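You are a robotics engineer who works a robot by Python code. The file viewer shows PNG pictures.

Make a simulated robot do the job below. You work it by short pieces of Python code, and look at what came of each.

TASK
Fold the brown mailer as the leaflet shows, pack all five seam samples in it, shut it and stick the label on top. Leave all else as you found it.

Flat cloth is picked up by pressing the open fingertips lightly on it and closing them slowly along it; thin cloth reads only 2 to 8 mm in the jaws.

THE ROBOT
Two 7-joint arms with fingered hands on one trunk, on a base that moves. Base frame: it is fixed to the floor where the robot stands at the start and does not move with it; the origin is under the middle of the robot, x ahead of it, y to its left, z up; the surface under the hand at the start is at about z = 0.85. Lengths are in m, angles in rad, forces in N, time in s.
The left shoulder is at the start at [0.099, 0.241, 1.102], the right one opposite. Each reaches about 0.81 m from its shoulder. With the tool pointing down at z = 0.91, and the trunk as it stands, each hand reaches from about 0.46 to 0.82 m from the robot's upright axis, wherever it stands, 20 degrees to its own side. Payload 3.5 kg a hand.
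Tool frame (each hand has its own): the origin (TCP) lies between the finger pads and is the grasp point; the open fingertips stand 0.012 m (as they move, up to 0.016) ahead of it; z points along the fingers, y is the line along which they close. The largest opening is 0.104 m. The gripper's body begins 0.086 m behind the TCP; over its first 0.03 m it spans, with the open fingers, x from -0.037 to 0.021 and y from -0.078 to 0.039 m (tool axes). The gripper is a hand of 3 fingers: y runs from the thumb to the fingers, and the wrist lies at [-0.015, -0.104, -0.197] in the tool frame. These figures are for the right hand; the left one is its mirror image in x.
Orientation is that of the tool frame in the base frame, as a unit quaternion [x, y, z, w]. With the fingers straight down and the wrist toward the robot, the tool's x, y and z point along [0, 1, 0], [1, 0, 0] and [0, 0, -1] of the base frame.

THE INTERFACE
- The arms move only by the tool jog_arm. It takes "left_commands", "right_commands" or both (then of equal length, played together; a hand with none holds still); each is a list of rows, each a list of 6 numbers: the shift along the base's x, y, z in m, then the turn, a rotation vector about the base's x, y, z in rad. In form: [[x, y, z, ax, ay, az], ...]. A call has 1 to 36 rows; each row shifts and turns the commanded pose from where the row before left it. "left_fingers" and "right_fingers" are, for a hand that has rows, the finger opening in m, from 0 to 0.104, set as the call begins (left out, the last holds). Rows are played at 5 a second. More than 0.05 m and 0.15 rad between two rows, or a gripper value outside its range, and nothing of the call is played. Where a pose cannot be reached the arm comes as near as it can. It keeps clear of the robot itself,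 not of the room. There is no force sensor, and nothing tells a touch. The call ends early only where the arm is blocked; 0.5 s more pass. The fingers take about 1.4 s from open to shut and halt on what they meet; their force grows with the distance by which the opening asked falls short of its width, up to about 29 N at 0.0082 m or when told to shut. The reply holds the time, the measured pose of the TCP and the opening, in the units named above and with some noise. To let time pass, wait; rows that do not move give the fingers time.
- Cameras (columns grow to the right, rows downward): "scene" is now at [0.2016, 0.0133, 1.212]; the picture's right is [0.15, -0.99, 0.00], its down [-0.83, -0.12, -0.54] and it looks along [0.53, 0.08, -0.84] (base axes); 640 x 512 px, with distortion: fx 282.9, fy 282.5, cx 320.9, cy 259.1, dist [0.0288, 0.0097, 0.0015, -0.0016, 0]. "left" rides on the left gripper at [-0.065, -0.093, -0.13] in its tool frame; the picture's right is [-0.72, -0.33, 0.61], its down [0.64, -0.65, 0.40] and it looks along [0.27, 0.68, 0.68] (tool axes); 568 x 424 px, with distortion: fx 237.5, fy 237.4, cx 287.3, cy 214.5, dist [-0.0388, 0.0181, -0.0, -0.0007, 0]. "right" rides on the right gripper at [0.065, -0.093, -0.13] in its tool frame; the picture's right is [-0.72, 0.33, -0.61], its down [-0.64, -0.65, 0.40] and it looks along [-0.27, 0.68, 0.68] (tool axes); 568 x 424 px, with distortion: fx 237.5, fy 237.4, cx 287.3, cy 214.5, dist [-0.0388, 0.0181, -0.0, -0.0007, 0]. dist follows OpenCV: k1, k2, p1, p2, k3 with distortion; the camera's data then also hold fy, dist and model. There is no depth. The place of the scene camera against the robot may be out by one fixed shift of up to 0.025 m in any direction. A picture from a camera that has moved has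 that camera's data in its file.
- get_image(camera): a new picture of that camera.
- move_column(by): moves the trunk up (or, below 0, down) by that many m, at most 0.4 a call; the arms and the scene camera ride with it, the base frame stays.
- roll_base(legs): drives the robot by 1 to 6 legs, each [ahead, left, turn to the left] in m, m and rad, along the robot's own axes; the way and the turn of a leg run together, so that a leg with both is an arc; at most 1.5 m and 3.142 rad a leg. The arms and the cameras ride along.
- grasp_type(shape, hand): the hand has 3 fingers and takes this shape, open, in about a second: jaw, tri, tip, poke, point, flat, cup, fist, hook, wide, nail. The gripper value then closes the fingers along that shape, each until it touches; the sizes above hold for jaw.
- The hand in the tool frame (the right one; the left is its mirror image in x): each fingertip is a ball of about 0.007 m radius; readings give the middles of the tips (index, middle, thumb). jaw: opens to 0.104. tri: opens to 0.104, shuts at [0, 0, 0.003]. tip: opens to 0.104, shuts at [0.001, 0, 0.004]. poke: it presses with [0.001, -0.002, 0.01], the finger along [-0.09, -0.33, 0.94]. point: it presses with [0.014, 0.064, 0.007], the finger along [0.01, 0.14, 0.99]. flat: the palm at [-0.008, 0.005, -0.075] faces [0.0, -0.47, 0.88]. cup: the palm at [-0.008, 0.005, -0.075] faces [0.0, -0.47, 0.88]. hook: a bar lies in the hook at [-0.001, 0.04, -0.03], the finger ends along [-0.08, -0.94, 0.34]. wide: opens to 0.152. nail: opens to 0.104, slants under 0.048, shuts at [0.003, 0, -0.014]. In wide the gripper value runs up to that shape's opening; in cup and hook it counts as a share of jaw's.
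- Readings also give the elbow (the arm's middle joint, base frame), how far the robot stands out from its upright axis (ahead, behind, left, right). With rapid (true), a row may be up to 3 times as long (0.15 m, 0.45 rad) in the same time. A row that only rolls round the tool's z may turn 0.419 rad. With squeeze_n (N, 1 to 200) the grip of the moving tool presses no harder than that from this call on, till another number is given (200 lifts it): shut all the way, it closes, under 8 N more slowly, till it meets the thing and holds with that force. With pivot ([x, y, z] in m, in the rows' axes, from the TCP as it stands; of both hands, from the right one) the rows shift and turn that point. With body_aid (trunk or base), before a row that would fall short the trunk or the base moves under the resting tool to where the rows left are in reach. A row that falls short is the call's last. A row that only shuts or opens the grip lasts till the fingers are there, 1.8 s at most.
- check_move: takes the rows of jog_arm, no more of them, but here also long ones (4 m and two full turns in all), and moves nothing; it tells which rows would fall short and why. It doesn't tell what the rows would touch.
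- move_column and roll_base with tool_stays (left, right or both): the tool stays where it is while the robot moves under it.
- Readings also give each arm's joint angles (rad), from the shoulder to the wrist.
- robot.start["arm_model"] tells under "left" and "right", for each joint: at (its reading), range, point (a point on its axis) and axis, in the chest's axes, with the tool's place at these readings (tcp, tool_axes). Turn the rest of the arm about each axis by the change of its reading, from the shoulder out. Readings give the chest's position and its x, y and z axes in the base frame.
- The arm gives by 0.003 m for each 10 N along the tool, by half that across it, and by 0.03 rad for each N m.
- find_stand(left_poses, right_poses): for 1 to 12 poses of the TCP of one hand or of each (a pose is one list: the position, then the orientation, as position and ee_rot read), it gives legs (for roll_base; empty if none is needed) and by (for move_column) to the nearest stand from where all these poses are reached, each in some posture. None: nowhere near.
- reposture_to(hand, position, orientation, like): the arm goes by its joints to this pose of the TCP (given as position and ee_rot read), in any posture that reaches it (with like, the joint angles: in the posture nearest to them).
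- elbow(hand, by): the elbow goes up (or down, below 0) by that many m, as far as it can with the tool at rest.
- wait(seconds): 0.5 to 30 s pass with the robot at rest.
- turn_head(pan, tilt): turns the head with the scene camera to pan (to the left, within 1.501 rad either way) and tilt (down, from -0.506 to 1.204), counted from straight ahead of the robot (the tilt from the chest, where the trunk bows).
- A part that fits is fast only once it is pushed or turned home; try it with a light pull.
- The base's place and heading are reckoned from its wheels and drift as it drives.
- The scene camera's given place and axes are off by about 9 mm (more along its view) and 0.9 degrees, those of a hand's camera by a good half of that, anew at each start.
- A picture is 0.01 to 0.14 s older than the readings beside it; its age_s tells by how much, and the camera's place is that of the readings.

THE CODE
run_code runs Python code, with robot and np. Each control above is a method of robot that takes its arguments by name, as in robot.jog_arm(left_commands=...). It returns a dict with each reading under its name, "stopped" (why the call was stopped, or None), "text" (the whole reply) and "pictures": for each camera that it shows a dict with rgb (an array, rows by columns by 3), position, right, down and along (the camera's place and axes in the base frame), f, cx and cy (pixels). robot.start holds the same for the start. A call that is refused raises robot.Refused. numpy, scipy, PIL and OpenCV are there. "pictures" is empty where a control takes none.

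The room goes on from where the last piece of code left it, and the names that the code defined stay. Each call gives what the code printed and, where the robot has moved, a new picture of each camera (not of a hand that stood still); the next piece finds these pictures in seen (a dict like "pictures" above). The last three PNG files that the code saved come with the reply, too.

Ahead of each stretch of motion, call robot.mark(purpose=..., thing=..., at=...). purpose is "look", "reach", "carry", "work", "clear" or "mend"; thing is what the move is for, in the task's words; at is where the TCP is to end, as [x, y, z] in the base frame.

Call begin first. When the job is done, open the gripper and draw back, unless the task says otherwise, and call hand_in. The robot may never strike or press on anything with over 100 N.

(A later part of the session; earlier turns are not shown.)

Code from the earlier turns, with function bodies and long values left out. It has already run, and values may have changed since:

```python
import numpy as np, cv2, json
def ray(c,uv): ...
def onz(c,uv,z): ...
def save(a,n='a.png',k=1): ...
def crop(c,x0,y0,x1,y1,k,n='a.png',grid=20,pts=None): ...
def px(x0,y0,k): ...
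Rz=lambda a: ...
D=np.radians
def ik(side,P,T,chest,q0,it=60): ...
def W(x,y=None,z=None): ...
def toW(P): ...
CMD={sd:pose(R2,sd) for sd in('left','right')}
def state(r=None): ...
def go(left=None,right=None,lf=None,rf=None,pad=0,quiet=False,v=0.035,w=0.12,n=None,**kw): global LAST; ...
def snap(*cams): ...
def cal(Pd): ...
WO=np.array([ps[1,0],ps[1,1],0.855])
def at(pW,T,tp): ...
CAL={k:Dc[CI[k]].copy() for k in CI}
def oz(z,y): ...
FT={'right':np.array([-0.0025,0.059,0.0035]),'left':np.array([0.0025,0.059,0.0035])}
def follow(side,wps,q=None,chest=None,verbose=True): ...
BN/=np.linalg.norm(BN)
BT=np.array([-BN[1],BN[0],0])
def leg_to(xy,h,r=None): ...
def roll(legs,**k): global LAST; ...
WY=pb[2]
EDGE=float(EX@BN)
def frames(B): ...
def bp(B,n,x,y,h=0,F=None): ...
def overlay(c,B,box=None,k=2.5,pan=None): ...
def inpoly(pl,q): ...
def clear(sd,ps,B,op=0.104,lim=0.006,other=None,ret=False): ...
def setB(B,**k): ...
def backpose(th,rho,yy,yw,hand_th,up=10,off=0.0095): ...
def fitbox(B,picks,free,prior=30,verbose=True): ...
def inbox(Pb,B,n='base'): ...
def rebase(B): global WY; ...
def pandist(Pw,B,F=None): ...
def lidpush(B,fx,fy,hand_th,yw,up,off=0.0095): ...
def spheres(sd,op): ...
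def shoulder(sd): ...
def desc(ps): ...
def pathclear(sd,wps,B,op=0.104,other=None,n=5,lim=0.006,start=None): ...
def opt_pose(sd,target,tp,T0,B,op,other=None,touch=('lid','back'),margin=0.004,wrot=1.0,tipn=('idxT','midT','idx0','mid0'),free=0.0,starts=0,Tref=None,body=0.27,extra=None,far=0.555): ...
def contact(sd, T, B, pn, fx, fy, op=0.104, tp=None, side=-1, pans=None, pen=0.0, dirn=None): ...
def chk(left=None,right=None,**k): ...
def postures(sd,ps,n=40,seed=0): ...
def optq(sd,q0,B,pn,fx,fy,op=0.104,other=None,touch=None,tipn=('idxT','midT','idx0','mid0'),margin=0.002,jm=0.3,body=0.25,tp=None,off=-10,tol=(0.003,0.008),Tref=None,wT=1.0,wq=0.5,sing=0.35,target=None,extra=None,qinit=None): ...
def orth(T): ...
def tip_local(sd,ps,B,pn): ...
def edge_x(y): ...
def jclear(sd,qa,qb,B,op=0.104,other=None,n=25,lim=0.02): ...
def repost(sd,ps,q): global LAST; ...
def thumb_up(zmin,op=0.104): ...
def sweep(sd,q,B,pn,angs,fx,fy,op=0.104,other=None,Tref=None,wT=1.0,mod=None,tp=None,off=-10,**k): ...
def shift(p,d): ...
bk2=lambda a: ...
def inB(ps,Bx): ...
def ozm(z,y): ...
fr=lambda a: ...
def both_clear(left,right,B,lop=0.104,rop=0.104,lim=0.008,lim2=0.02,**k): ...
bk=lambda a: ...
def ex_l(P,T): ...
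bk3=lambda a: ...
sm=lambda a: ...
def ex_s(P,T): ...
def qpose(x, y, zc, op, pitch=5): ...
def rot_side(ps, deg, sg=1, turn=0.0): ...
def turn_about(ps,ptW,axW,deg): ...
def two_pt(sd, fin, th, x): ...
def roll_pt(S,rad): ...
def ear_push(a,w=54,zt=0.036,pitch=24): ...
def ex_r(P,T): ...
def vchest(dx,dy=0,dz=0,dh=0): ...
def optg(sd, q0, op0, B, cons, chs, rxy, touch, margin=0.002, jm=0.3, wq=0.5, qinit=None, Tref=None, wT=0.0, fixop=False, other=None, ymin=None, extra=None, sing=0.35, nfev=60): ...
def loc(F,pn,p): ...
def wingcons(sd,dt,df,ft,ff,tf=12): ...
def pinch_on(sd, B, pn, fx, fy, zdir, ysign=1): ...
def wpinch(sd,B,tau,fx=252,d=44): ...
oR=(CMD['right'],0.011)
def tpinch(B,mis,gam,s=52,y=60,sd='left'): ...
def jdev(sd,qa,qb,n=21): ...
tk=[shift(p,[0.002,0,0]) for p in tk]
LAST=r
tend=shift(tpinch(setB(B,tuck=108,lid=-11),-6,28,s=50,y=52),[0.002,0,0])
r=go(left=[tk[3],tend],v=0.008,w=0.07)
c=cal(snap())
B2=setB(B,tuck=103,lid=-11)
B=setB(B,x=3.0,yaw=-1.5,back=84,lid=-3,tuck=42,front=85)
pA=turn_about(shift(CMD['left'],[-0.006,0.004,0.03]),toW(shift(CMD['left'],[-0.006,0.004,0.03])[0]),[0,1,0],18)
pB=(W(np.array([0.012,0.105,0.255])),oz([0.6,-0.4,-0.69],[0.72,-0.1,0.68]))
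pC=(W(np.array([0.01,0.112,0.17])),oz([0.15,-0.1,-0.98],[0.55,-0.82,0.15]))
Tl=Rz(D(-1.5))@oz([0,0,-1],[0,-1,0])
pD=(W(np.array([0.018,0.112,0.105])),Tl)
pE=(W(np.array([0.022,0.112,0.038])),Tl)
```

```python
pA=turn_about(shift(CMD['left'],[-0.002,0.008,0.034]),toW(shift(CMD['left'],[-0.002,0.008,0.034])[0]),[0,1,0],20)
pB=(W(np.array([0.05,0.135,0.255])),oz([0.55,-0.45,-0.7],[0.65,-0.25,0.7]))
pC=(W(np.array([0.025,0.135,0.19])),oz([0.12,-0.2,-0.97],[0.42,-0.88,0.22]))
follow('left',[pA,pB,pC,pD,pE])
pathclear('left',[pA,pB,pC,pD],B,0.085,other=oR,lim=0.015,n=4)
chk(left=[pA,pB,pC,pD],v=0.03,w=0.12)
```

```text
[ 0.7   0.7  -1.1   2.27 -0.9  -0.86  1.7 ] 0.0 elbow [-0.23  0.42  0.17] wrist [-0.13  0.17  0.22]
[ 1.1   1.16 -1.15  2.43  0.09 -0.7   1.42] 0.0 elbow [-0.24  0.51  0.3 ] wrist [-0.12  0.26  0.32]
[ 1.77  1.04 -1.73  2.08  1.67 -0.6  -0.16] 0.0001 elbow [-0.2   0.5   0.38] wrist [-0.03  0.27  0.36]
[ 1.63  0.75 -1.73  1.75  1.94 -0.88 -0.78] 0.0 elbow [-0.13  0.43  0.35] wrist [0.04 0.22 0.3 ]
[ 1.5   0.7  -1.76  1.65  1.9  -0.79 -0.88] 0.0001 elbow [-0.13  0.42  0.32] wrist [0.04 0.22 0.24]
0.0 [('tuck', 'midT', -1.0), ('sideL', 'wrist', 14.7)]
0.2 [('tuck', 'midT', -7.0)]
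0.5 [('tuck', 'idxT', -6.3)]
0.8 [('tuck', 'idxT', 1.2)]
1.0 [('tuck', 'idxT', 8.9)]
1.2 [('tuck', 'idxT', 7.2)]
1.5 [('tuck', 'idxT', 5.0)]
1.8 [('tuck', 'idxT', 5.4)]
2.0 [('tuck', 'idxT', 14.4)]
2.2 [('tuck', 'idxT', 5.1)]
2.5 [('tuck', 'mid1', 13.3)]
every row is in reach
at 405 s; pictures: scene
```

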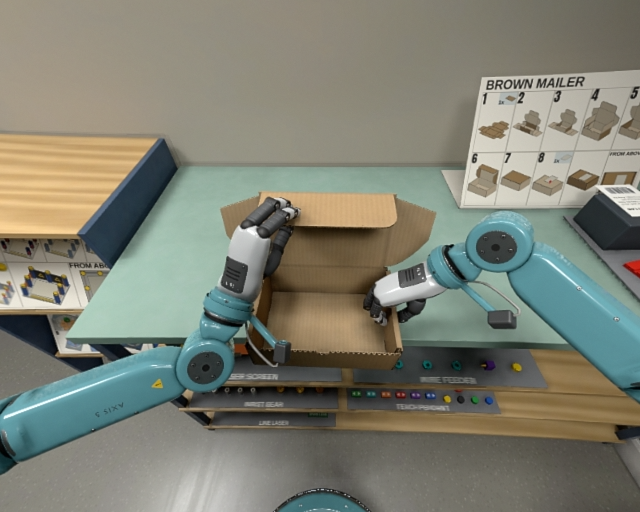

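```python
pB=(W(np.array([0.045,0.152,0.255])),oz([0.55,-0.45,-0.7],[0.65,-0.25,0.7]))
robot.mark(purpose='clear',thing='tuck flap of the lid',at=pB[0].tolist())
r=go(left=[pA],lf=0.09,n=4,quiet=True)
r=go(left=[pB],v=0.03)
c=cal(snap())
save(overlay(c['left'],B,None,2),'a.png'); save(overlay(c['scene'],B,(205,115,455,380),4),'b.png')
```

```text
left wide w 0.0901 TCP [ 45.4 152.1 255.2] err [0.4 0.1 0.2] rot [-0.2 -0.1  0.2] q [ 1.04  1.23 -1.1   2.44  0.08 -0.64  1.44]
   tipsW [[79.9, 131.2, 289.7], [87.8, 145.7, 286.6], [12.0, 164.3, 215.6]] tool [[-6.2, 52.5, 4.4], [10.5, 51.9, 4.4], [0.2, -53.1, 3.6]]
right jaw w 0.0113 TCP [  -2.8 -113.7   35.1] err [2.  0.8 0.7] rot [-0.2 -0.2 -0.3] q [ 0.68  0.59 -0.66  1.84  1.24 -1.4  -0.69]
   tipsW [[-11.0, -104.9, 33.3], [8.5, -103.7, 33.5], [-2.9, -122.1, 34.1]] tool [[9.1, 7.9, 1.7], [-10.1, 11.2, 1.5], [-0.8, -8.3, 1.1]]
at 408 s; pictures: scene, left, a.png, b.png
```

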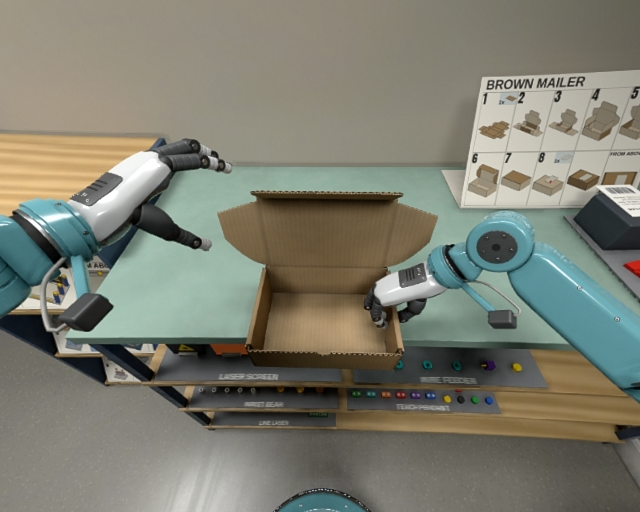

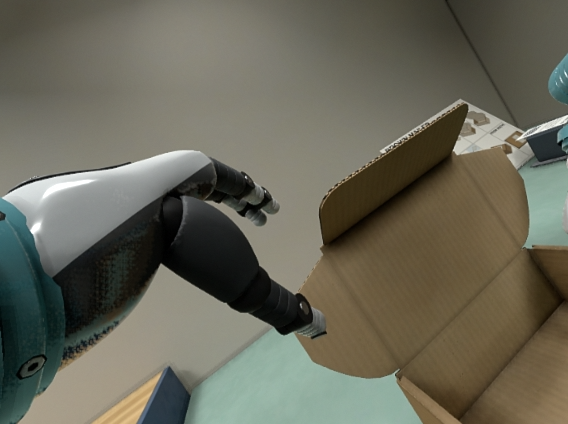

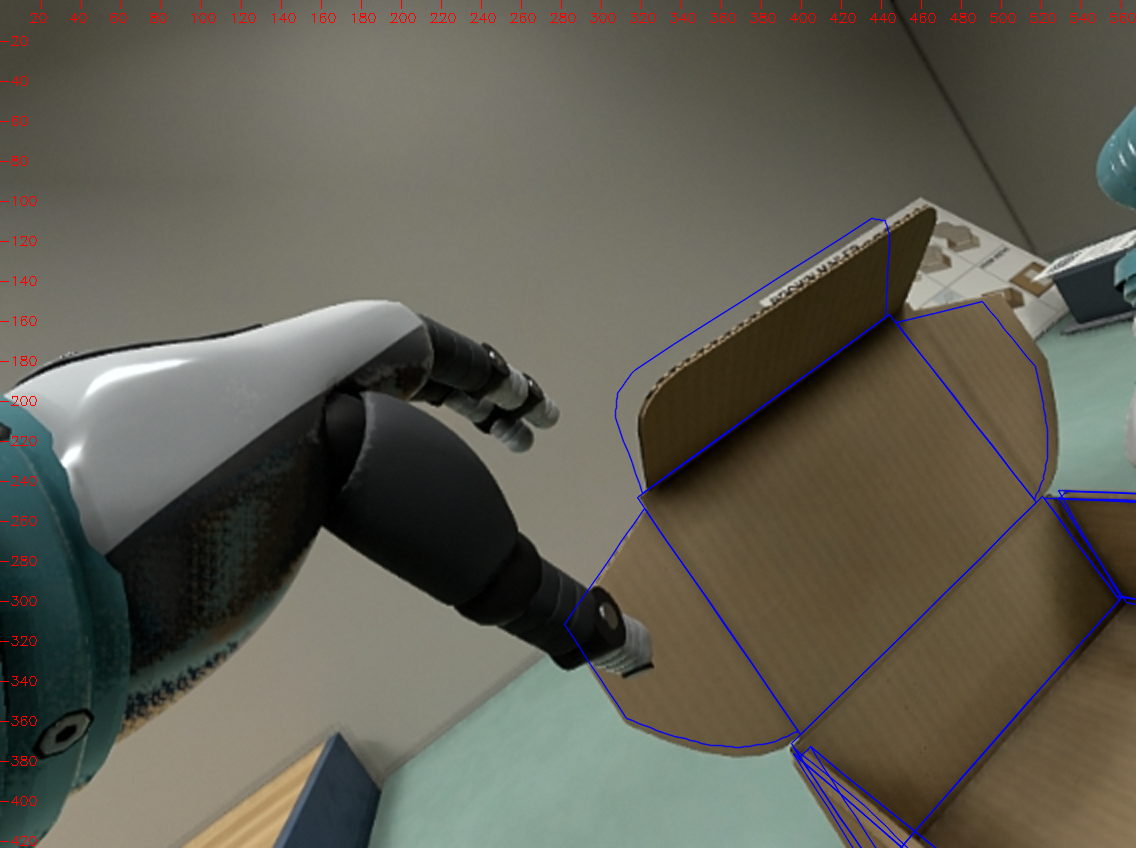

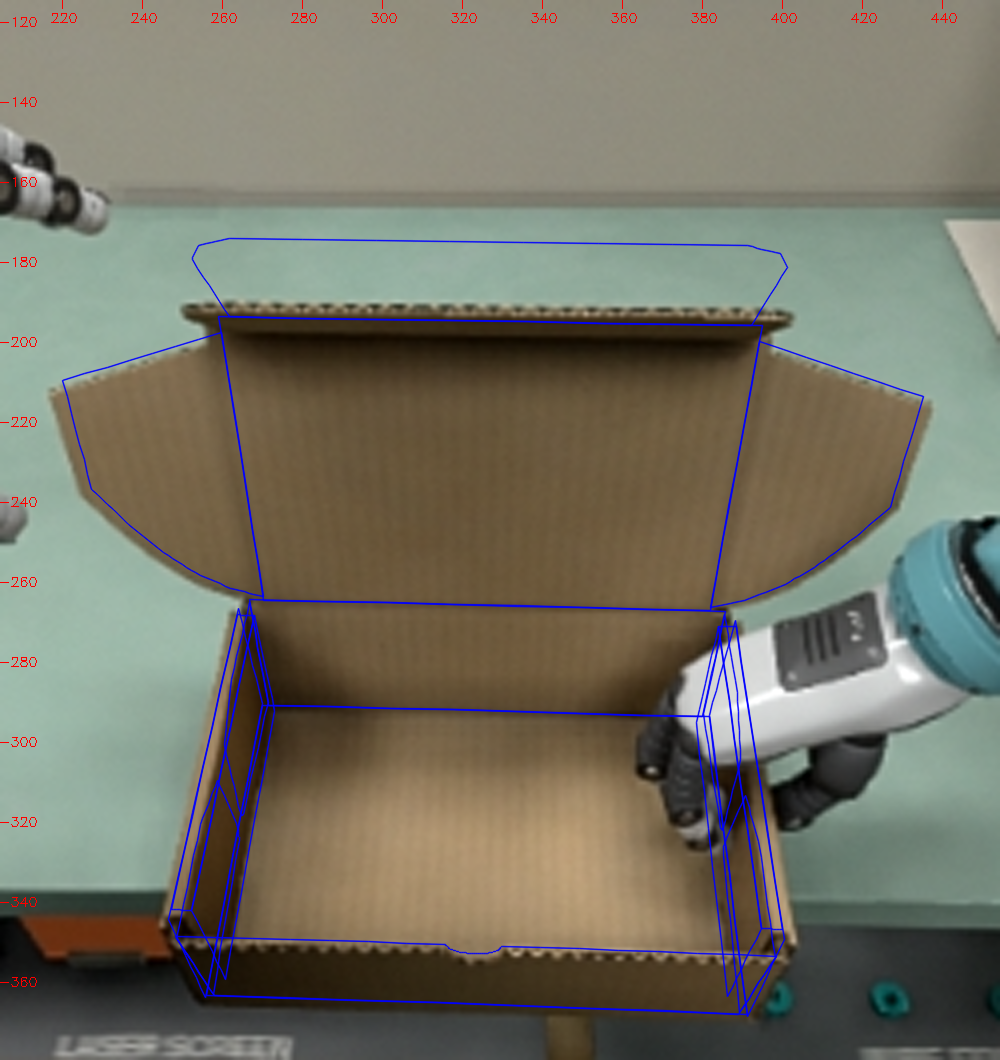

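```python
crop(c['left'],280,90,568,424,3.4,'a.png',grid=10); crop(c['scene'],205,175,455,380,4.8,'b.png',grid=10)
print(CAL)
```

```text
{'scene': array([ 0.0093, -0.0043,  0.0103,  0.0066,  0.015 ,  0.003 ]), 'left': array([ 0.0065,  0.0021, -0.0073,  0.0066, -0.0108,  0.0074]), 'right': array([ 0.0027,  0.0004,  0.0104, -0.0043, -0.0009, -0.001 ])}
at 408 s; pictures: a.png, b.png
```

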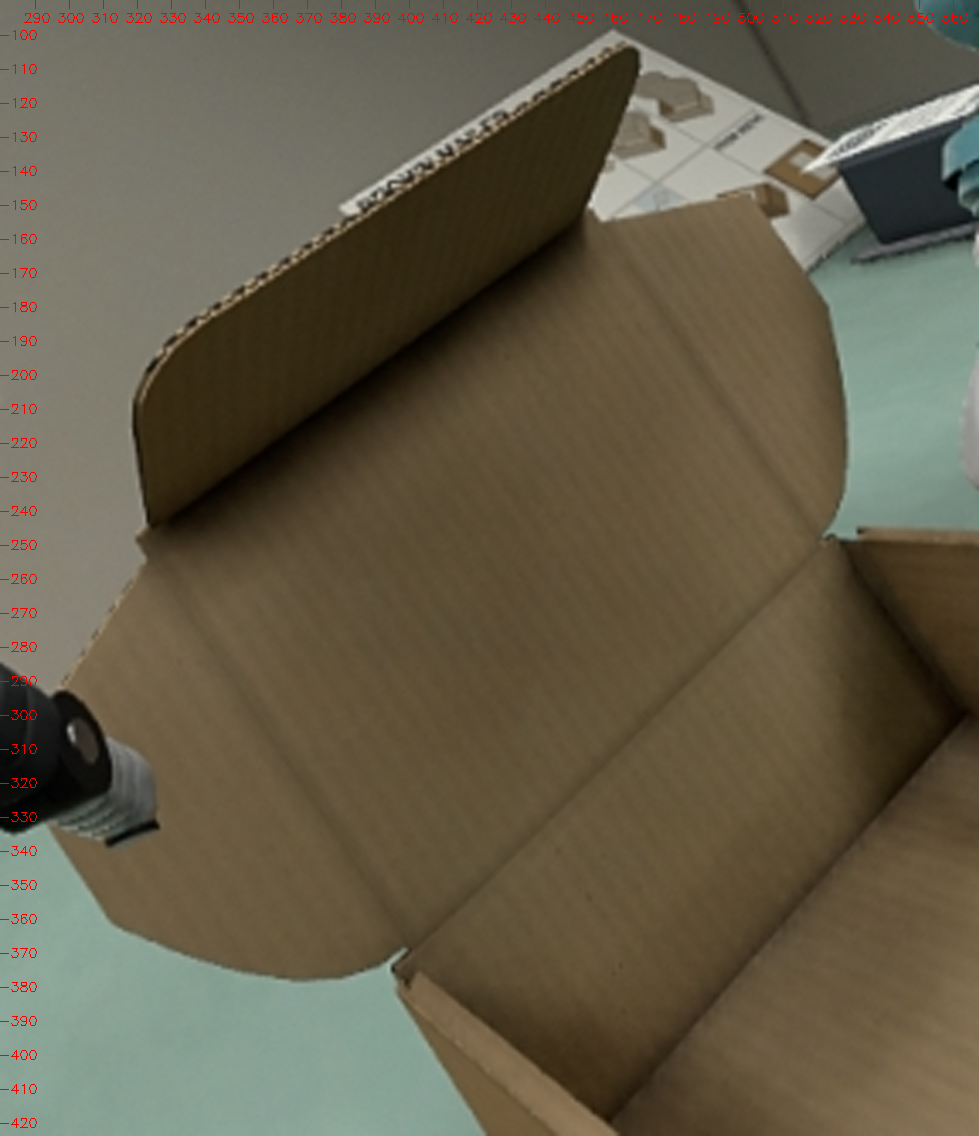

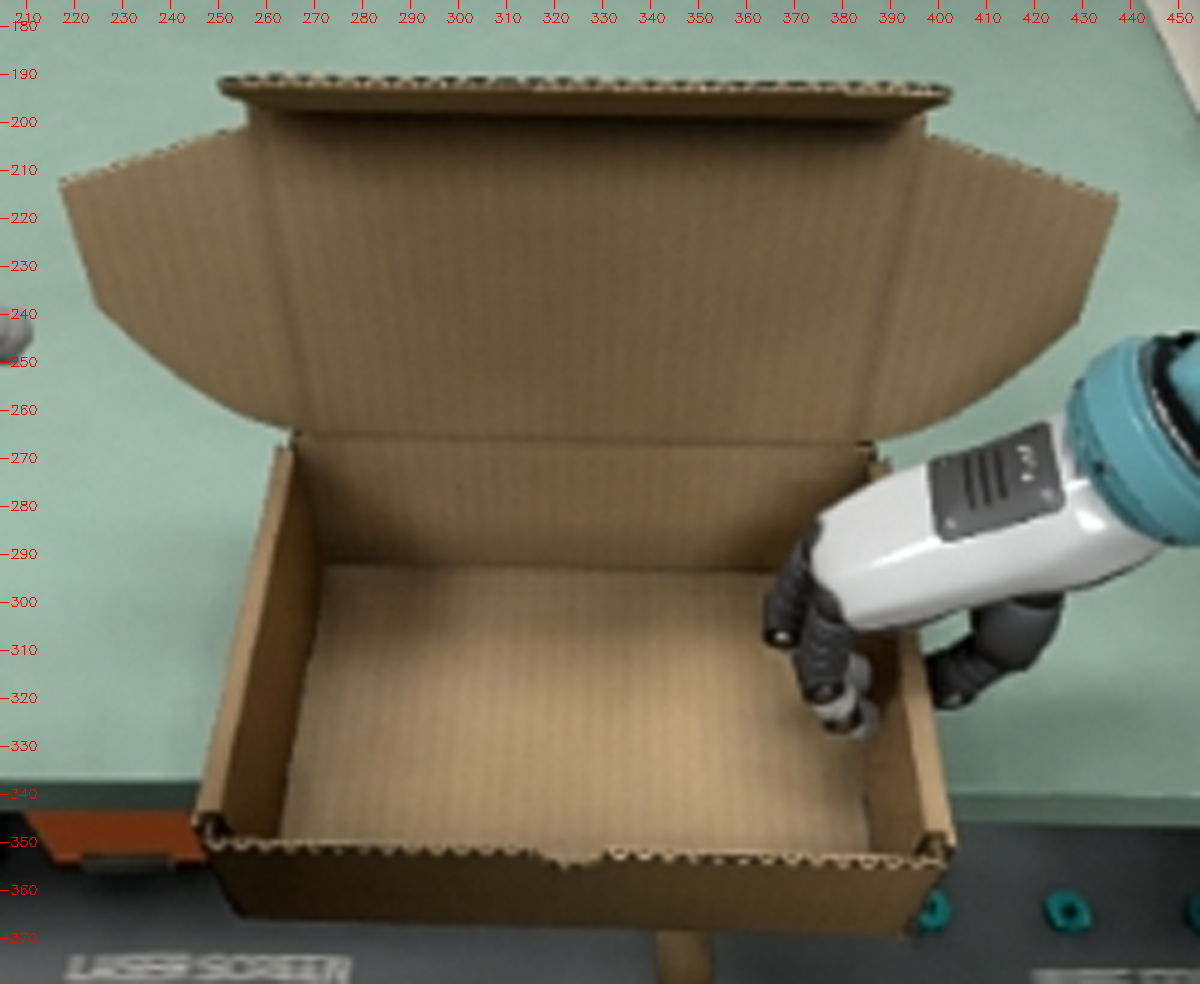

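```python
L=px(280,90,3.4); S=px(205,175,4.8); cl,cs=c['left'],c['scene']
picks=[(cl,'wingL',216,175.5,L(111,921)),(cl,'wingR',271,-175.5,L(747,197)),(cl,'wingR',216,-175.5,L(828,304)),(cl,'lid',301,107.5,L(137,541)),(cl,'lid',294,107.5,L(146,561)),(cl,'lid',294,-107.5,L(603,223)),
(cl,'tuck',373,-85,L(621,47)),(cl,'tuck',373,85,L(183,334)),(cl,'lid',154,107.5,L(407,948)),(cl,'base',74.5,-108,L(965,717)),
(cs,'wingL',271,175.5,S(60,185)),(cs,'wingL',216,175.5,S(97,304)),(cs,'wingR',271,-175.5,S(1118,201)),(cs,'wingR',216,-175.5,S(1079,321)),(cs,'lid',294,107.5,S(249,126)),(cs,'lid',294,-107.5,S(925,135)),
(cs,'base',74.5,108,S(326,564)),(cs,'front',-153,113,S(205,845)),(cs,'front',-153,-113,S(943,866)),(cs,'front',-143,0,S(573,864)),(cs,'base',-77.5,113,S(238,914)),(cs,'base',-77.5,-113,S(905,934))]
B=fitbox(B,picks,['x','y','yaw','front','back','lid','tuck'])
F=frames(B)
def onpanel(c,uv,B,pn,h=0):
    R_,t_=frames(B)[pn]; o=toW(np.array(c['position'])); d=Rz(-WY)@np.array(ray(c,uv)).reshape(3); n=R_[:,2]; s=((t_+n*h/1000-o)@n)/(d@n); return ((o+s*d-t_)@R_*1000).round(1)
for cam,uv in ((cl,L(200,625)),(cl,L(300,775)),(cl,L(395,925)),(cl,L(640,280)),(cl,L(800,510)),(cs,S(275,250)),(cs,S(305,415)),(cs,S(895,270)),(cs,S(872,410))): print(onpanel(cam,uv,B,'lid'))
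print('wing edge',[onpanel(cl,L(*p),B,'lid')[:2].tolist() for p in ((407,948),(380,966),(340,979),(300,980),(250,974),(180,952),(111,921))])
print('inner wall top', onpanel(cl,L(418,975),B,'base',79),onpanel(cl,L(610,1120),B,'base',79),onpanel(cl,L(398,985),B,'base',79),onpanel(cs,S(293,450),B,'base',79),onpanel(cs,S(222,812),B,'base',79),onpanel(cs,S(918,830),B,'base',79),onpanel(cs,S(955,840),B,'base',79))
```

```text
{'x': 0.7, 'y': -0.3, 'yaw': -1.6, 'front': 84.7, 'back': 83.2, 'lid': 1.9, 'tuck': 52.3} res [[2.0, 1.3], [-0.4, -0.6], [-0.3, 2.1], [0.8, -0.0], [2.0, -0.2], [-0.8, 1.6], [-0.4, 0.4], [0.6, -0.0], [0.1, -0.9], [-1.6, 2.4], [1.2, -0.2], [1.7, 1.1], [0.3, 1.0], [-0.7, 2.3], [1.4, 0.7], [-0.5, 1.3], [1.6, 0.4], [1.0, -0.3], [-2.0, 0.5], [-0.8, 0.2], [3.7, 0.7], [-3.4, 1.3]]
[269.6 106.4   0. ]
[214.8 106.2  -0. ]
[161.1 107.3  -0. ]
[ 269.9 -109.2    0. ]
[ 166.9 -110.2    0. ]
[244.9 108.8   0. ]
[163.8 109.3   0. ]
[ 241.7 -107.5    0. ]
[ 173.8 -110.     0. ]
wing edge [[153.4, 108.2], [155.2, 118.3], [160.7, 130.6], [168.7, 140.7], [180.1, 151.9], [198.5, 165.1], [218.2, 176.4]]
inner wall top [ 73.9 113.   79. ] [ 16.7 110.3  79. ] [ 76.1 119.1  79. ] [ 74.9 113.4  79. ] [-73.6 110.7  79. ] [ -71.9 -109.3   79. ] [ -74.7 -120.4   79. ]
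at 408 s; pictures: none, as the robot has not moved
```

```python
B=rebase(B)
Tl=oz([0,0,-1],[0,-1,0])
pC=(W(np.array([0.018,0.145,0.19])),oz([0.12,-0.2,-0.97],[0.42,-0.88,0.22]))
pD=(W(np.array([0.018,0.114,0.108])),Tl); pE=(W(np.array([0.02,0.1135,0.038])),Tl)
pathclear('left',[pC,pD,pE],B,0.05,other=oR,lim=0.015,n=4)
chk(left=[pC,pD,pE],v=0.03,w=0.12)
robot.mark(purpose='reach',thing='left wall of the mailer',at=pE[0].tolist())
r=go(left=[pC,pD,pE],lf=0.05,v=0.028,w=0.12)
c=cal(snap())
```

```text
every row is in reach
left wide w 0.0501 TCP [ 20.5 111.3  38.6] err [ 0.5 -2.2  0.6] rot [-0.2 -0.1  0.2] q [ 1.47  0.7  -1.72  1.65  1.87 -0.81 -0.87]
   tipsW [[15.0, 79.4, 34.3], [31.6, 77.7, 34.5], [21.1, 144.5, 35.1]] tool [[-5.6, 31.8, 4.4], [11.0, 33.6, 4.2], [0.7, -33.2, 3.4]]
right jaw w 0.0118 TCP [   0.6 -112.4   35.9] err [2.9 2.  1.5] rot [-0.2 -0.1 -0.2] q [ 0.68  0.59 -0.66  1.84  1.24 -1.4  -0.69]
   tipsW [[-6.7, -102.6, 33.7], [13.4, -101.5, 34.6], [0.2, -120.6, 35.2]] tool [[8.0, 9.2, 2.1], [-12.0, 11.9, 1.2], [-0.3, -8.2, 0.8]]
at 411 s; pictures: scene, left
```

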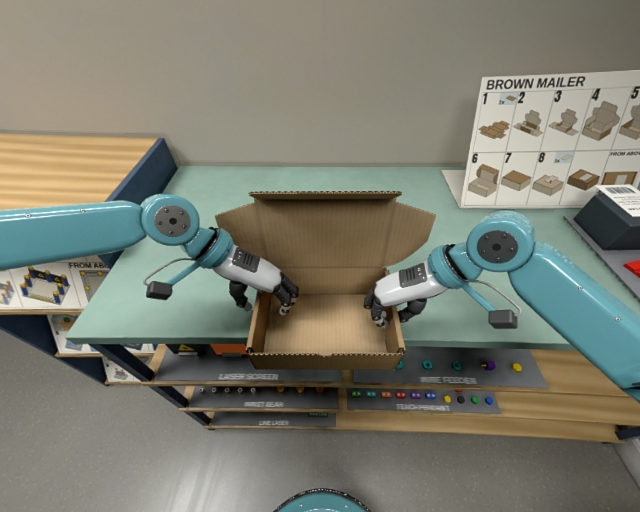

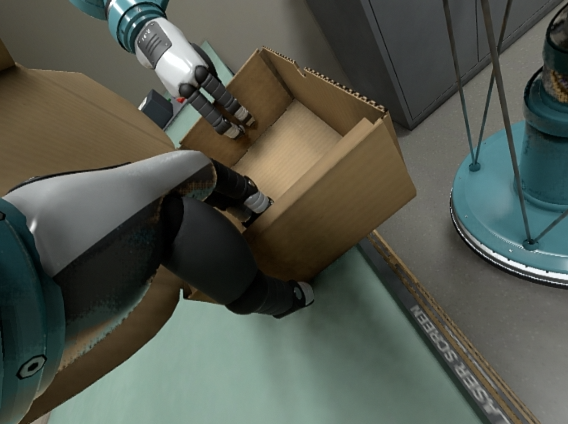

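```python
save(overlay(c['left'],B,(100,20,460,340),3.2),'a.png'); save(overlay(c['scene'],B,(135,175,455,380),3.8),'b.png')
```

```text
at 411 s; pictures: a.png, b.png
```

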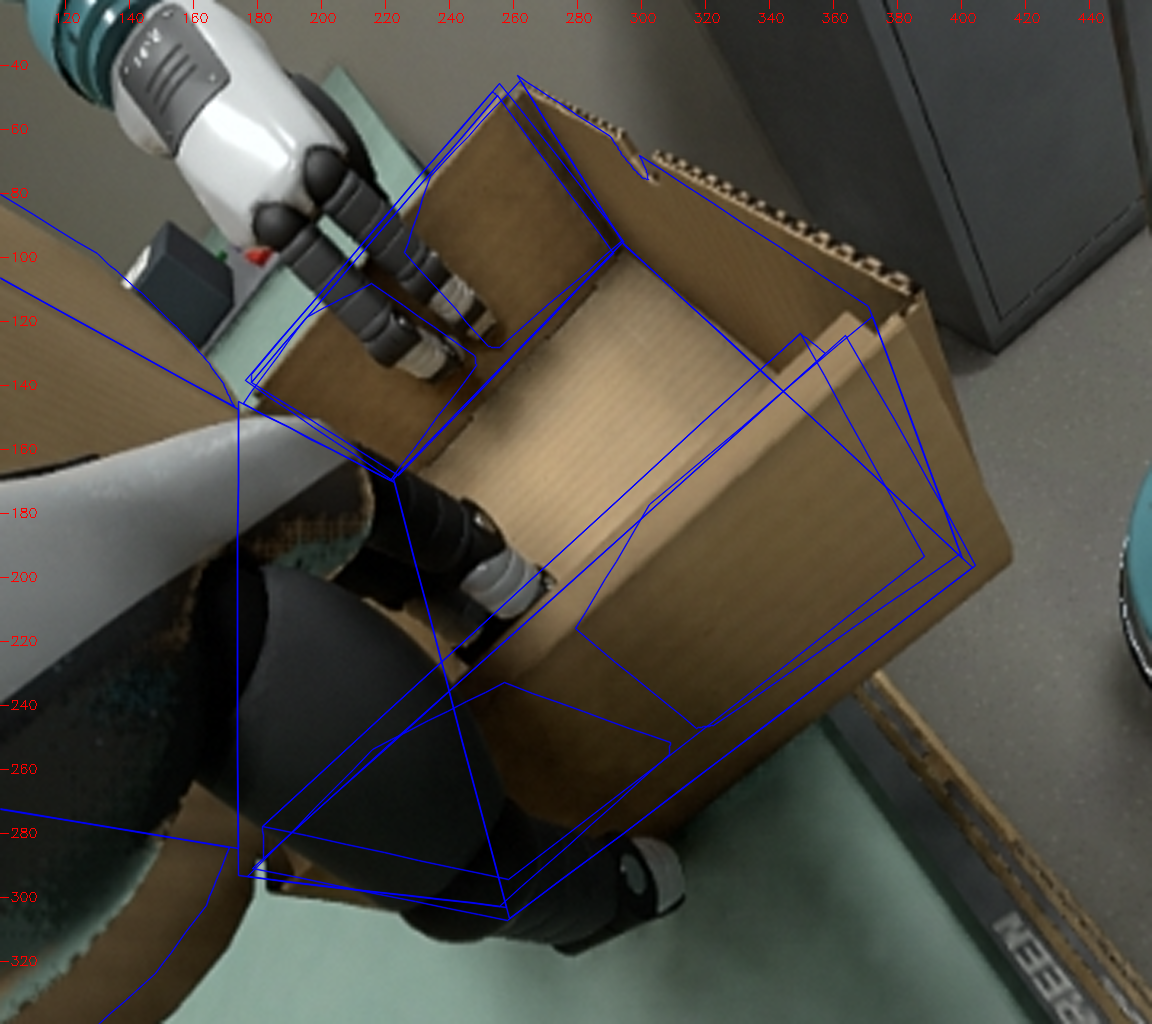

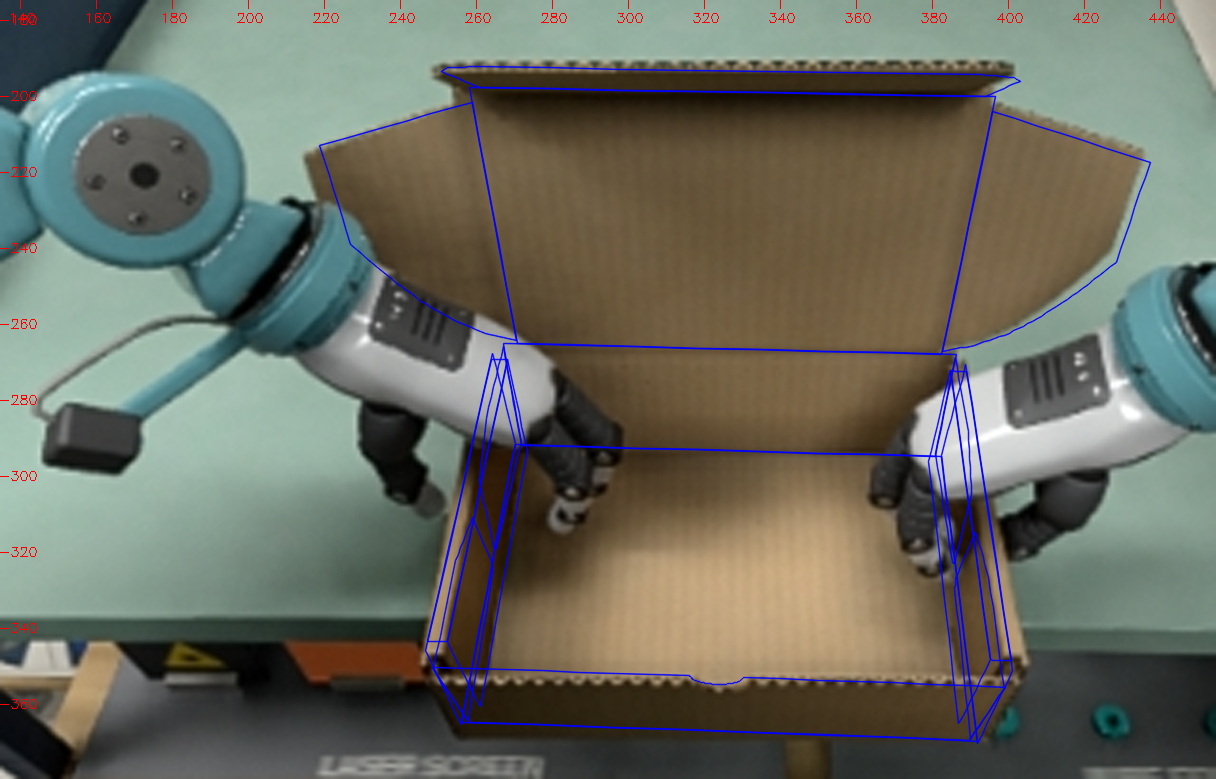

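```python
def wpinch(sd,B,tau,fx=248,d=48,out=0):
    sg=1 if sd=='left' else -1; pn='wing'+sd[0].upper(); R_,t_=frames(B)[pn]; o=D(out)
    z=np.array([-np.cos(D(tau)),-sg*np.sin(D(tau)),0]); n=np.array([0,0,1.])
    T=oz(R_@(z*np.cos(o)+n*np.sin(o)),R_@(n*np.cos(o)-z*np.sin(o)))
    return at(bp(B,pn,fx,sg*(106+d)),T,[FT[sd][0]/2,0,0.002])
Bp=setB(B,back=84,front=85,wingR=96,wingL=96,tuck=53)
for fx,d in ((248,48),(238,52),(228,52)):
  for out in (0,15):
    print(fx,d,out,[(tau,round(clear('right',wpinch('right',setB(Bp,lid=48),tau,fx,d,out),setB(Bp,lid=48),0.012,ret=True)[0]['tuck'].min()*1000)) for tau in (20,25,30,35,40,45)])
for al in (52,46):
    B2=setB(Bp,lid=180-al-84); ps=wpinch('right',B2,30,238,52,12); print(al,desc(ps),clear('right',ps,B2,0.02,0.015))
```

```text
248 48 0 [(20, -11), (25, -5), (30, 3), (35, 10), (40, 17), (45, 25)]
248 48 15 [(20, -8), (25, -1), (30, 6), (35, 14), (40, 21), (45, 29)]
238 52 0 [(20, -2), (25, 5), (30, 12), (35, 19), (40, 26), (45, 34)]
238 52 15 [(20, 2), (25, 8), (30, 15), (35, 22), (40, 29), (45, 37)]
228 52 0 [(20, 4), (25, 11), (30, 19), (35, 26), (40, 33), (45, 41)]
228 52 15 [(20, 10), (25, 15), (30, 21), (35, 28), (40, 35), (45, 43)]
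52 ('P', [-11.0, -101.0, 113.0], 'z', [0.92, 0.16, -0.35], 'y', [-0.11, 0.98, 0.14]) [('tuck', 'palm0', 13.7), ('wingR', 'thT', 7.0)]
46 ('P', [-14.0, -101.0, 103.0], 'z', [0.95, 0.16, -0.26], 'y', [-0.13, 0.98, 0.13]) [('tuck', 'palm0', 13.7), ('wingR', 'thT', 7.0), ('sideR', 'thT', 12.2), ('stripR', 'thT', 10.2), ('innerR', 'thT', 14.0)]
at 411 s; pictures: none, as the robot has not moved
```

```python
Bp=setB(B,back=84,front=85,lid=0,tuck=53)
def phase1(sd,Bp,chs,rxy,verbose=True,q0=None):
    sg=1 if sd=='left' else -1; out=[]
    pf=wpinch(sd,setB(Bp,wingR=96,wingL=96),30,238,52,10); q,e=ik(sd,*pf,chs,[0.65,0.55,-0.45,1.9,1.3,-1.15,-0.6] if q0 is None else q0); op=0.012
    for th,dt,df,wT in((80,52,34,6),(60,54,24,3),(40,55,15,1.5),(20,55,10,1),(0,55,8,0.7)):
        B2=setB(Bp,wingR=th,wingL=th); cons,tc=wingcons(sd,dt,df,240,248)
        q,op,ps,co=optg(sd,q,op,B2,cons,chs,rxy,tc,ymin=0.03,Tref=pf[1],wT=wT,margin=0.003)
        if verbose: print(th,round(co,1),round(op,3),desc(ps),q.round(2),[o for o in clear(sd,ps,B2,op,0.004) if o[0]!='bench'])
        out.append((th,ps,op,q))
    return out[::-1],pf
for dx,dz in((0.43,0.07),(0.45,0.03)):
    chs,rxy=vchest(dx,0,dz); print('stand',dx,dz)
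    o,pf=phase1('right',Bp,chs,rxy)
    follow('right',[wpinch('right',setB(Bp,wingR=96,lid=180-al-84),30,238,52,10) for al in (96,80,65,55,46)],o[-1][3],chs)
```

```text
stand 0.43 0.07
80 0.4 0.008 ('P', [45.0, -113.0, 175.0], 'z', [0.39, 0.08, -0.92], 'y', [0.12, 0.98, 0.14]) [ 0.63  0.64 -0.55  2.04  1.09 -1.19 -0.74] [('tuck', 'palm0', 3.8), ('wingR', 'thT', -1.0)]
60 0.5 0.019 ('P', [54.0, -125.0, 176.0], 'z', [0.21, 0.2, -0.96], 'y', [0.2, 0.95, 0.25]) [ 0.65  0.62 -0.47  1.87  1.32 -1.24 -0.75] [('wingR', 'thT', -0.9)]
40 0.6 0.029 ('P', [66.0, -134.0, 175.0], 'z', [0.04, 0.28, -0.96], 'y', [0.05, 0.96, 0.28]) [ 0.8   0.55 -0.49  1.56  1.57 -1.42 -1.  ] [('tuck', 'mid2', 2.8), ('wingR', 'thT', -0.9)]
20 1.0 0.032 ('P', [77.0, -139.0, 173.0], 'z', [-0.07, 0.28, -0.96], 'y', [-0.24, 0.93, 0.29]) [ 1.03  0.46 -0.64  1.16  1.72 -1.65 -1.35] [('tuck', 'mid2', 2.6), ('wingR', 'thT', -0.8)]
0 1.2 0.034 ('P', [89.0, -142.0, 172.0], 'z', [-0.16, 0.24, -0.96], 'y', [-0.53, 0.8, 0.29]) [ 1.34  0.3  -1.02  0.59  1.93 -1.84 -1.83] [('lid', 'mid2', 2.9), ('tuck', 'mid2', 2.7), ('wingR', 'thT', -0.7)]
[ 0.62  0.63 -0.57  2.04  1.13 -1.17 -0.84] 0.0 elbow [-0.23 -0.4   0.23] wrist [-0.03 -0.23  0.34]
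[ 0.36  0.7  -0.55  2.23  0.87 -0.9  -0.92] 0.0 elbow [-0.29 -0.42  0.22] wrist [-0.1  -0.23  0.3 ]
[ 0.11  0.72 -0.55  2.27  0.61 -0.58 -1.07] 0.0 elbow [-0.35 -0.42  0.2 ] wrist [-0.15 -0.23  0.24]
[-0.02  0.71 -0.57  2.21  0.48 -0.33 -1.19] 0.0001 elbow [-0.38 -0.42  0.2 ] wrist [-0.17 -0.23  0.2 ]
[-0.09  0.69 -0.6   2.11  0.39 -0.08 -1.29] 0.0001 elbow [-0.4  -0.41  0.2 ] wrist [-0.19 -0.23  0.16]
stand 0.45 0.03
80 0.4 0.008 ('P', [45.0, -113.0, 175.0], 'z', [0.39, 0.08, -0.92], 'y', [0.12, 0.98, 0.14]) [ 0.76  0.62 -0.55  2.    1.15 -1.27 -0.71] [('tuck', 'palm0', 3.8), ('wingR', 'thT', -1.0)]
60 0.5 0.019 ('P', [54.0, -125.0, 176.0], 'z', [0.21, 0.2, -0.96], 'y', [0.2, 0.95, 0.25]) [ 0.78  0.59 -0.47  1.82  1.35 -1.31 -0.71] [('wingR', 'thT', -0.9)]
40 0.6 0.029 ('P', [66.0, -134.0, 175.0], 'z', [0.04, 0.28, -0.96], 'y', [0.05, 0.96, 0.28]) [ 0.93  0.54 -0.51  1.49  1.6  -1.47 -0.97] [('tuck', 'mid2', 2.8), ('wingR', 'thT', -0.9)]
20 1.0 0.032 ('P', [77.0, -139.0, 173.0], 'z', [-0.07, 0.28, -0.96], 'y', [-0.24, 0.93, 0.29]) [ 1.16  0.44 -0.67  1.06  1.76 -1.69 -1.34] [('tuck', 'mid2', 2.6), ('wingR', 'thT', -0.8)]
0 2.4 0.034 ('P', [90.0, -142.0, 174.0], 'z', [-0.11, 0.24, -0.96], 'y', [-0.53, 0.81, 0.26]) [ 1.46  0.28 -1.12  0.53  2.02 -1.84 -1.83] [('tuck', 'mid2', 2.7), ('wingR', 'thT', -0.4)]
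[ 0.75  0.61 -0.56  1.99  1.19 -1.24 -0.8 ] 0.0 elbow [-0.22 -0.4   0.21] wrist [-0.03 -0.23  0.34]
[ 0.5   0.69 -0.54  2.22  0.93 -1.   -0.88] 0.0 elbow [-0.28 -0.42  0.19] wrist [-0.1  -0.23  0.3 ]
[ 0.24  0.72 -0.54  2.3   0.67 -0.7  -1.01] 0.0 elbow [-0.34 -0.42  0.17] wrist [-0.15 -0.23  0.24]
[ 0.08  0.72 -0.54  2.27  0.52 -0.46 -1.12] 0.0001 elbow [-0.37 -0.42  0.16] wrist [-0.17 -0.23  0.2 ]
[-0.01  0.7  -0.57  2.19  0.41 -0.22 -1.23] 0.0001 elbow [-0.4  -0.42  0.16] wrist [-0.19 -0.23  0.16]
at 411 s; pictures: none, as the robot has not moved
```

```python
robot.mark(purpose='reach',thing='left wall of the mailer',at=CMD['left'][0].tolist())
r=go(left=[shift(CMD['left'],[0,0.003,0])],lf=0.002,n=2,pad=3,squeeze_n=200)
bx,by,bh=LAST['robot x, y, heading']; print('base n,t',np.array([bx,by,0])@BN-EDGE,np.array([bx,by,0])@BT,'box n,t',WO@BN-EDGE,WO@BT)
robot.mark(purpose='carry',thing='brown mailer',at=(CMD['right'][0]+[0,0,0.04]).tolist())
r=robot.move_column(by=0.04); LAST=r; print(r['stopped'])
for sd in CMD: CMD[sd]=(CMD[sd][0]+[0,0,0.04],CMD[sd][1])
state(); print(r['chest position'],r['chest axes'],r['stands out'])
```

```text
left wide w 0.0127 TCP [ 19.6 115.9  37.9] err [-0.4 -0.6 -0.1] rot [-0.2 -0.2  0.2] q [ 1.47  0.71 -1.71  1.65  1.88 -0.82 -0.88]
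   tipsW [[13.8, 104.9, 34.7], [30.5, 105.3, 33.9], [18.4, 133.0, 35.1]] tool [[-5.8, 11.0, 3.2], [10.9, 10.6, 4.1], [-1.2, -17.1, 2.7]]
right jaw w 0.0121 TCP [   0.4 -112.5   35.8] err [2.7 1.9 1.4] rot [-0.2 -0.1 -0.2] q [ 0.68  0.59 -0.66  1.84  1.24 -1.4  -0.69]
   tipsW [[-6.1, -103.3, 32.9], [11.7, -101.9, 33.4], [0.0, -120.7, 35.1]] tool [[7.2, 8.7, 2.8], [-10.5, 11.5, 2.3], [-0.3, -8.2, 0.8]]
base n,t -0.41066795563181274 0.3472110195372036 box n,t 0.023286195191987102 0.3442544202715146
None
left wide w 0.0014 TCP [ 20.5 116.   76.5] err [ 0.5 -0.5 -1.5] rot [-0.3  0.2  0.3] q [ 1.01  0.63 -1.08  1.6   1.53 -1.19 -0.84]
   tipsW [[13.3, 110.5, 72.5], [29.2, 110.1, 72.8], [19.4, 128.2, 73.7]] tool [[-7.2, 5.5, 4.0], [8.7, 5.9, 3.7], [-1.0, -12.2, 2.7]]
right jaw w 0.012 TCP [  -2.1 -112.    73.3] err [ 0.3  2.3 -1.1] rot [-0.1 -0.   0.1] q [ 0.71  0.61 -0.74  1.79  1.28 -1.35 -0.7 ]
   tipsW [[-4.6, -103.2, 70.6], [9.6, -102.0, 71.3], [-1.7, -121.1, 72.4]] tool [[3.2, 8.6, 2.6], [-10.9, 10.9, 1.9], [-1.0, -9.0, 1.0]]
[0.1012, 0.3403, 1.2654] [[0.9078, -0.4106, -0.0852], [0.4121, 0.9112, 0.0], [0.0777, -0.0351, 0.9964]] [0.524, 0.24, 0.474, 0.475]
at 414 s; pictures: scene, right, left
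```

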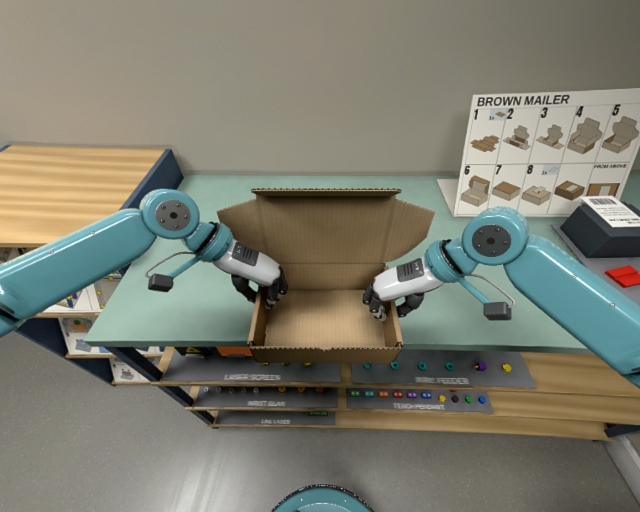

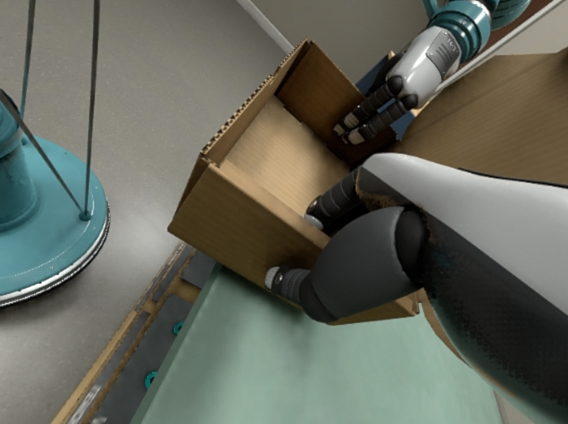

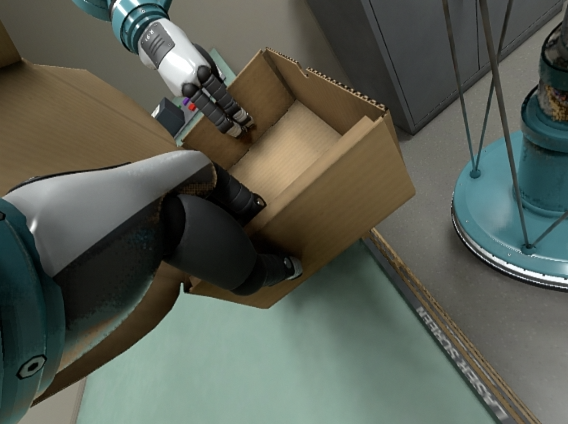

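```python
bx,by,bh=LAST['robot x, y, heading']; tgt=BN*(EDGE-0.318)+BT*(-0.05); leg=leg_to(tgt[:2],bh); print(leg)
d=tgt-np.array([bx,by,0]); robot.mark(purpose='carry',thing='brown mailer',at=(CMD['right'][0]+d-[0,0,0.04]-BN*0.015).tolist())
r=roll([leg]); b1=r['robot x, y, heading']
Rm=Rz(b1[2]-bh); WO[:2]=(Rm@(np.r_[WO[:2],0]-[bx,by,0])+[b1[0],b1[1],0])[:2]; WY+=b1[2]-bh
state(); c=cal(snap()); save(c['scene']['rgb'],'a.png',2)
```

```text
[np.float64(0.09011471231579367), np.float64(-0.39781842461451633), 0.0]
None [-0.0084, -0.0423, -0.429]
left wide w 0.0011 TCP [ 18.1 115.4  78.3] err [-1.9 -1.1  0.3] rot [0.1 0.  0.2] q [ 1.01  0.63 -1.09  1.6   1.54 -1.2  -0.85]
   tipsW [[11.3, 108.6, 72.9], [26.8, 109.5, 74.6], [17.1, 127.6, 75.6]] tool [[-6.8, 6.8, 5.4], [8.7, 5.9, 3.7], [-1.0, -12.2, 2.7]]
right jaw w 0.0083 TCP [  -1.1 -114.4   73.3] err [ 1.2 -0.  -1.1] rot [-0.  -0.2  0.2] q [ 0.71  0.61 -0.74  1.79  1.28 -1.34 -0.7 ]
   tipsW [[-10.2, -104.4, 70.3], [11.6, -104.3, 70.4], [-2.9, -121.8, 71.6]] tool [[9.8, 9.3, 2.9], [-12.0, 11.0, 2.9], [1.3, -7.5, 1.7]]
at 417 s; pictures: scene, right, left, a.png
```

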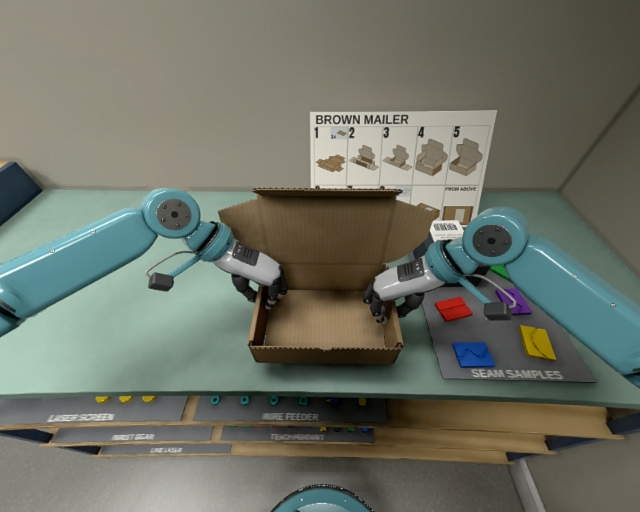

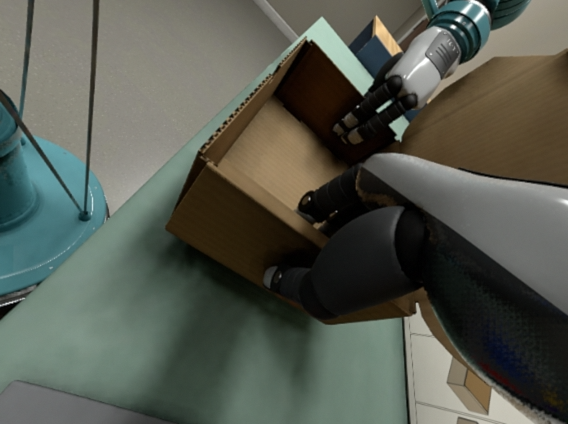

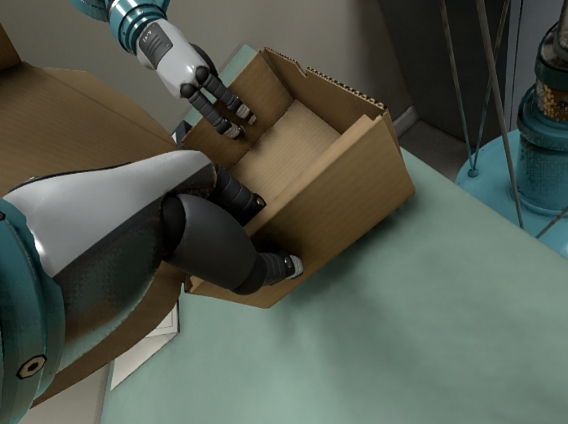

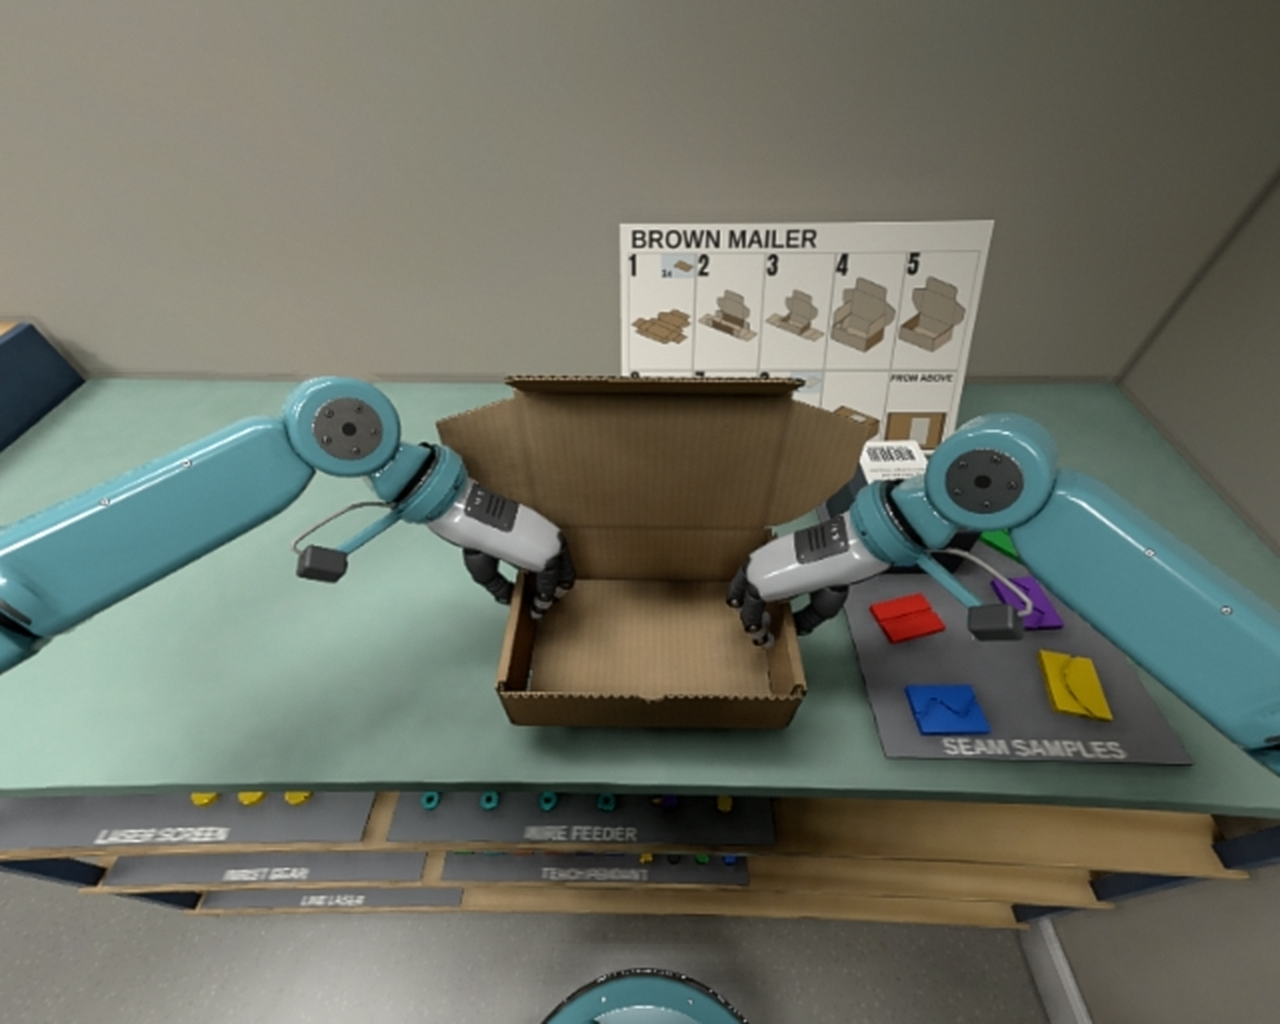

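```python
cs=c['scene']; S=px(0,0,2)
for nm,uv in (('edge',(10,790)),('edge',(640,783)),('edge',(1000,787)),('edge',(1270,795)),('back',(100,380)),('back',(1112,384)),('right',(1200,480)),('right',(1270,560)),('mat',(886,757)),('mat',(1192,764))):
    print(nm,(toW(onz(cs,S(*uv),0.851))*1000).round())
print(toW(np.array([*LAST['robot x, y, heading'][:2],0.851])), toW(np.array(LAST['right_elbow'])))
```

```text
edge [[-132.  542.    0.]]
edge [[-116.    4.    0.]]
edge [[-103. -309.    0.]]
edge [[ -93. -525.    0.]]
back [[449. 864.   0.]]
back [[ 492. -685.    0.]]
right [[ 286. -691.    0.]]
right [[ 160. -689.    0.]]
mat [[ -84. -217.    0.]]
mat [[ -73. -479.    0.]]
[-0.4338 -0.0072  0.    ] [-0.2018 -0.3972  0.2165]
at 417 s; pictures: none, as the robot has not moved
```

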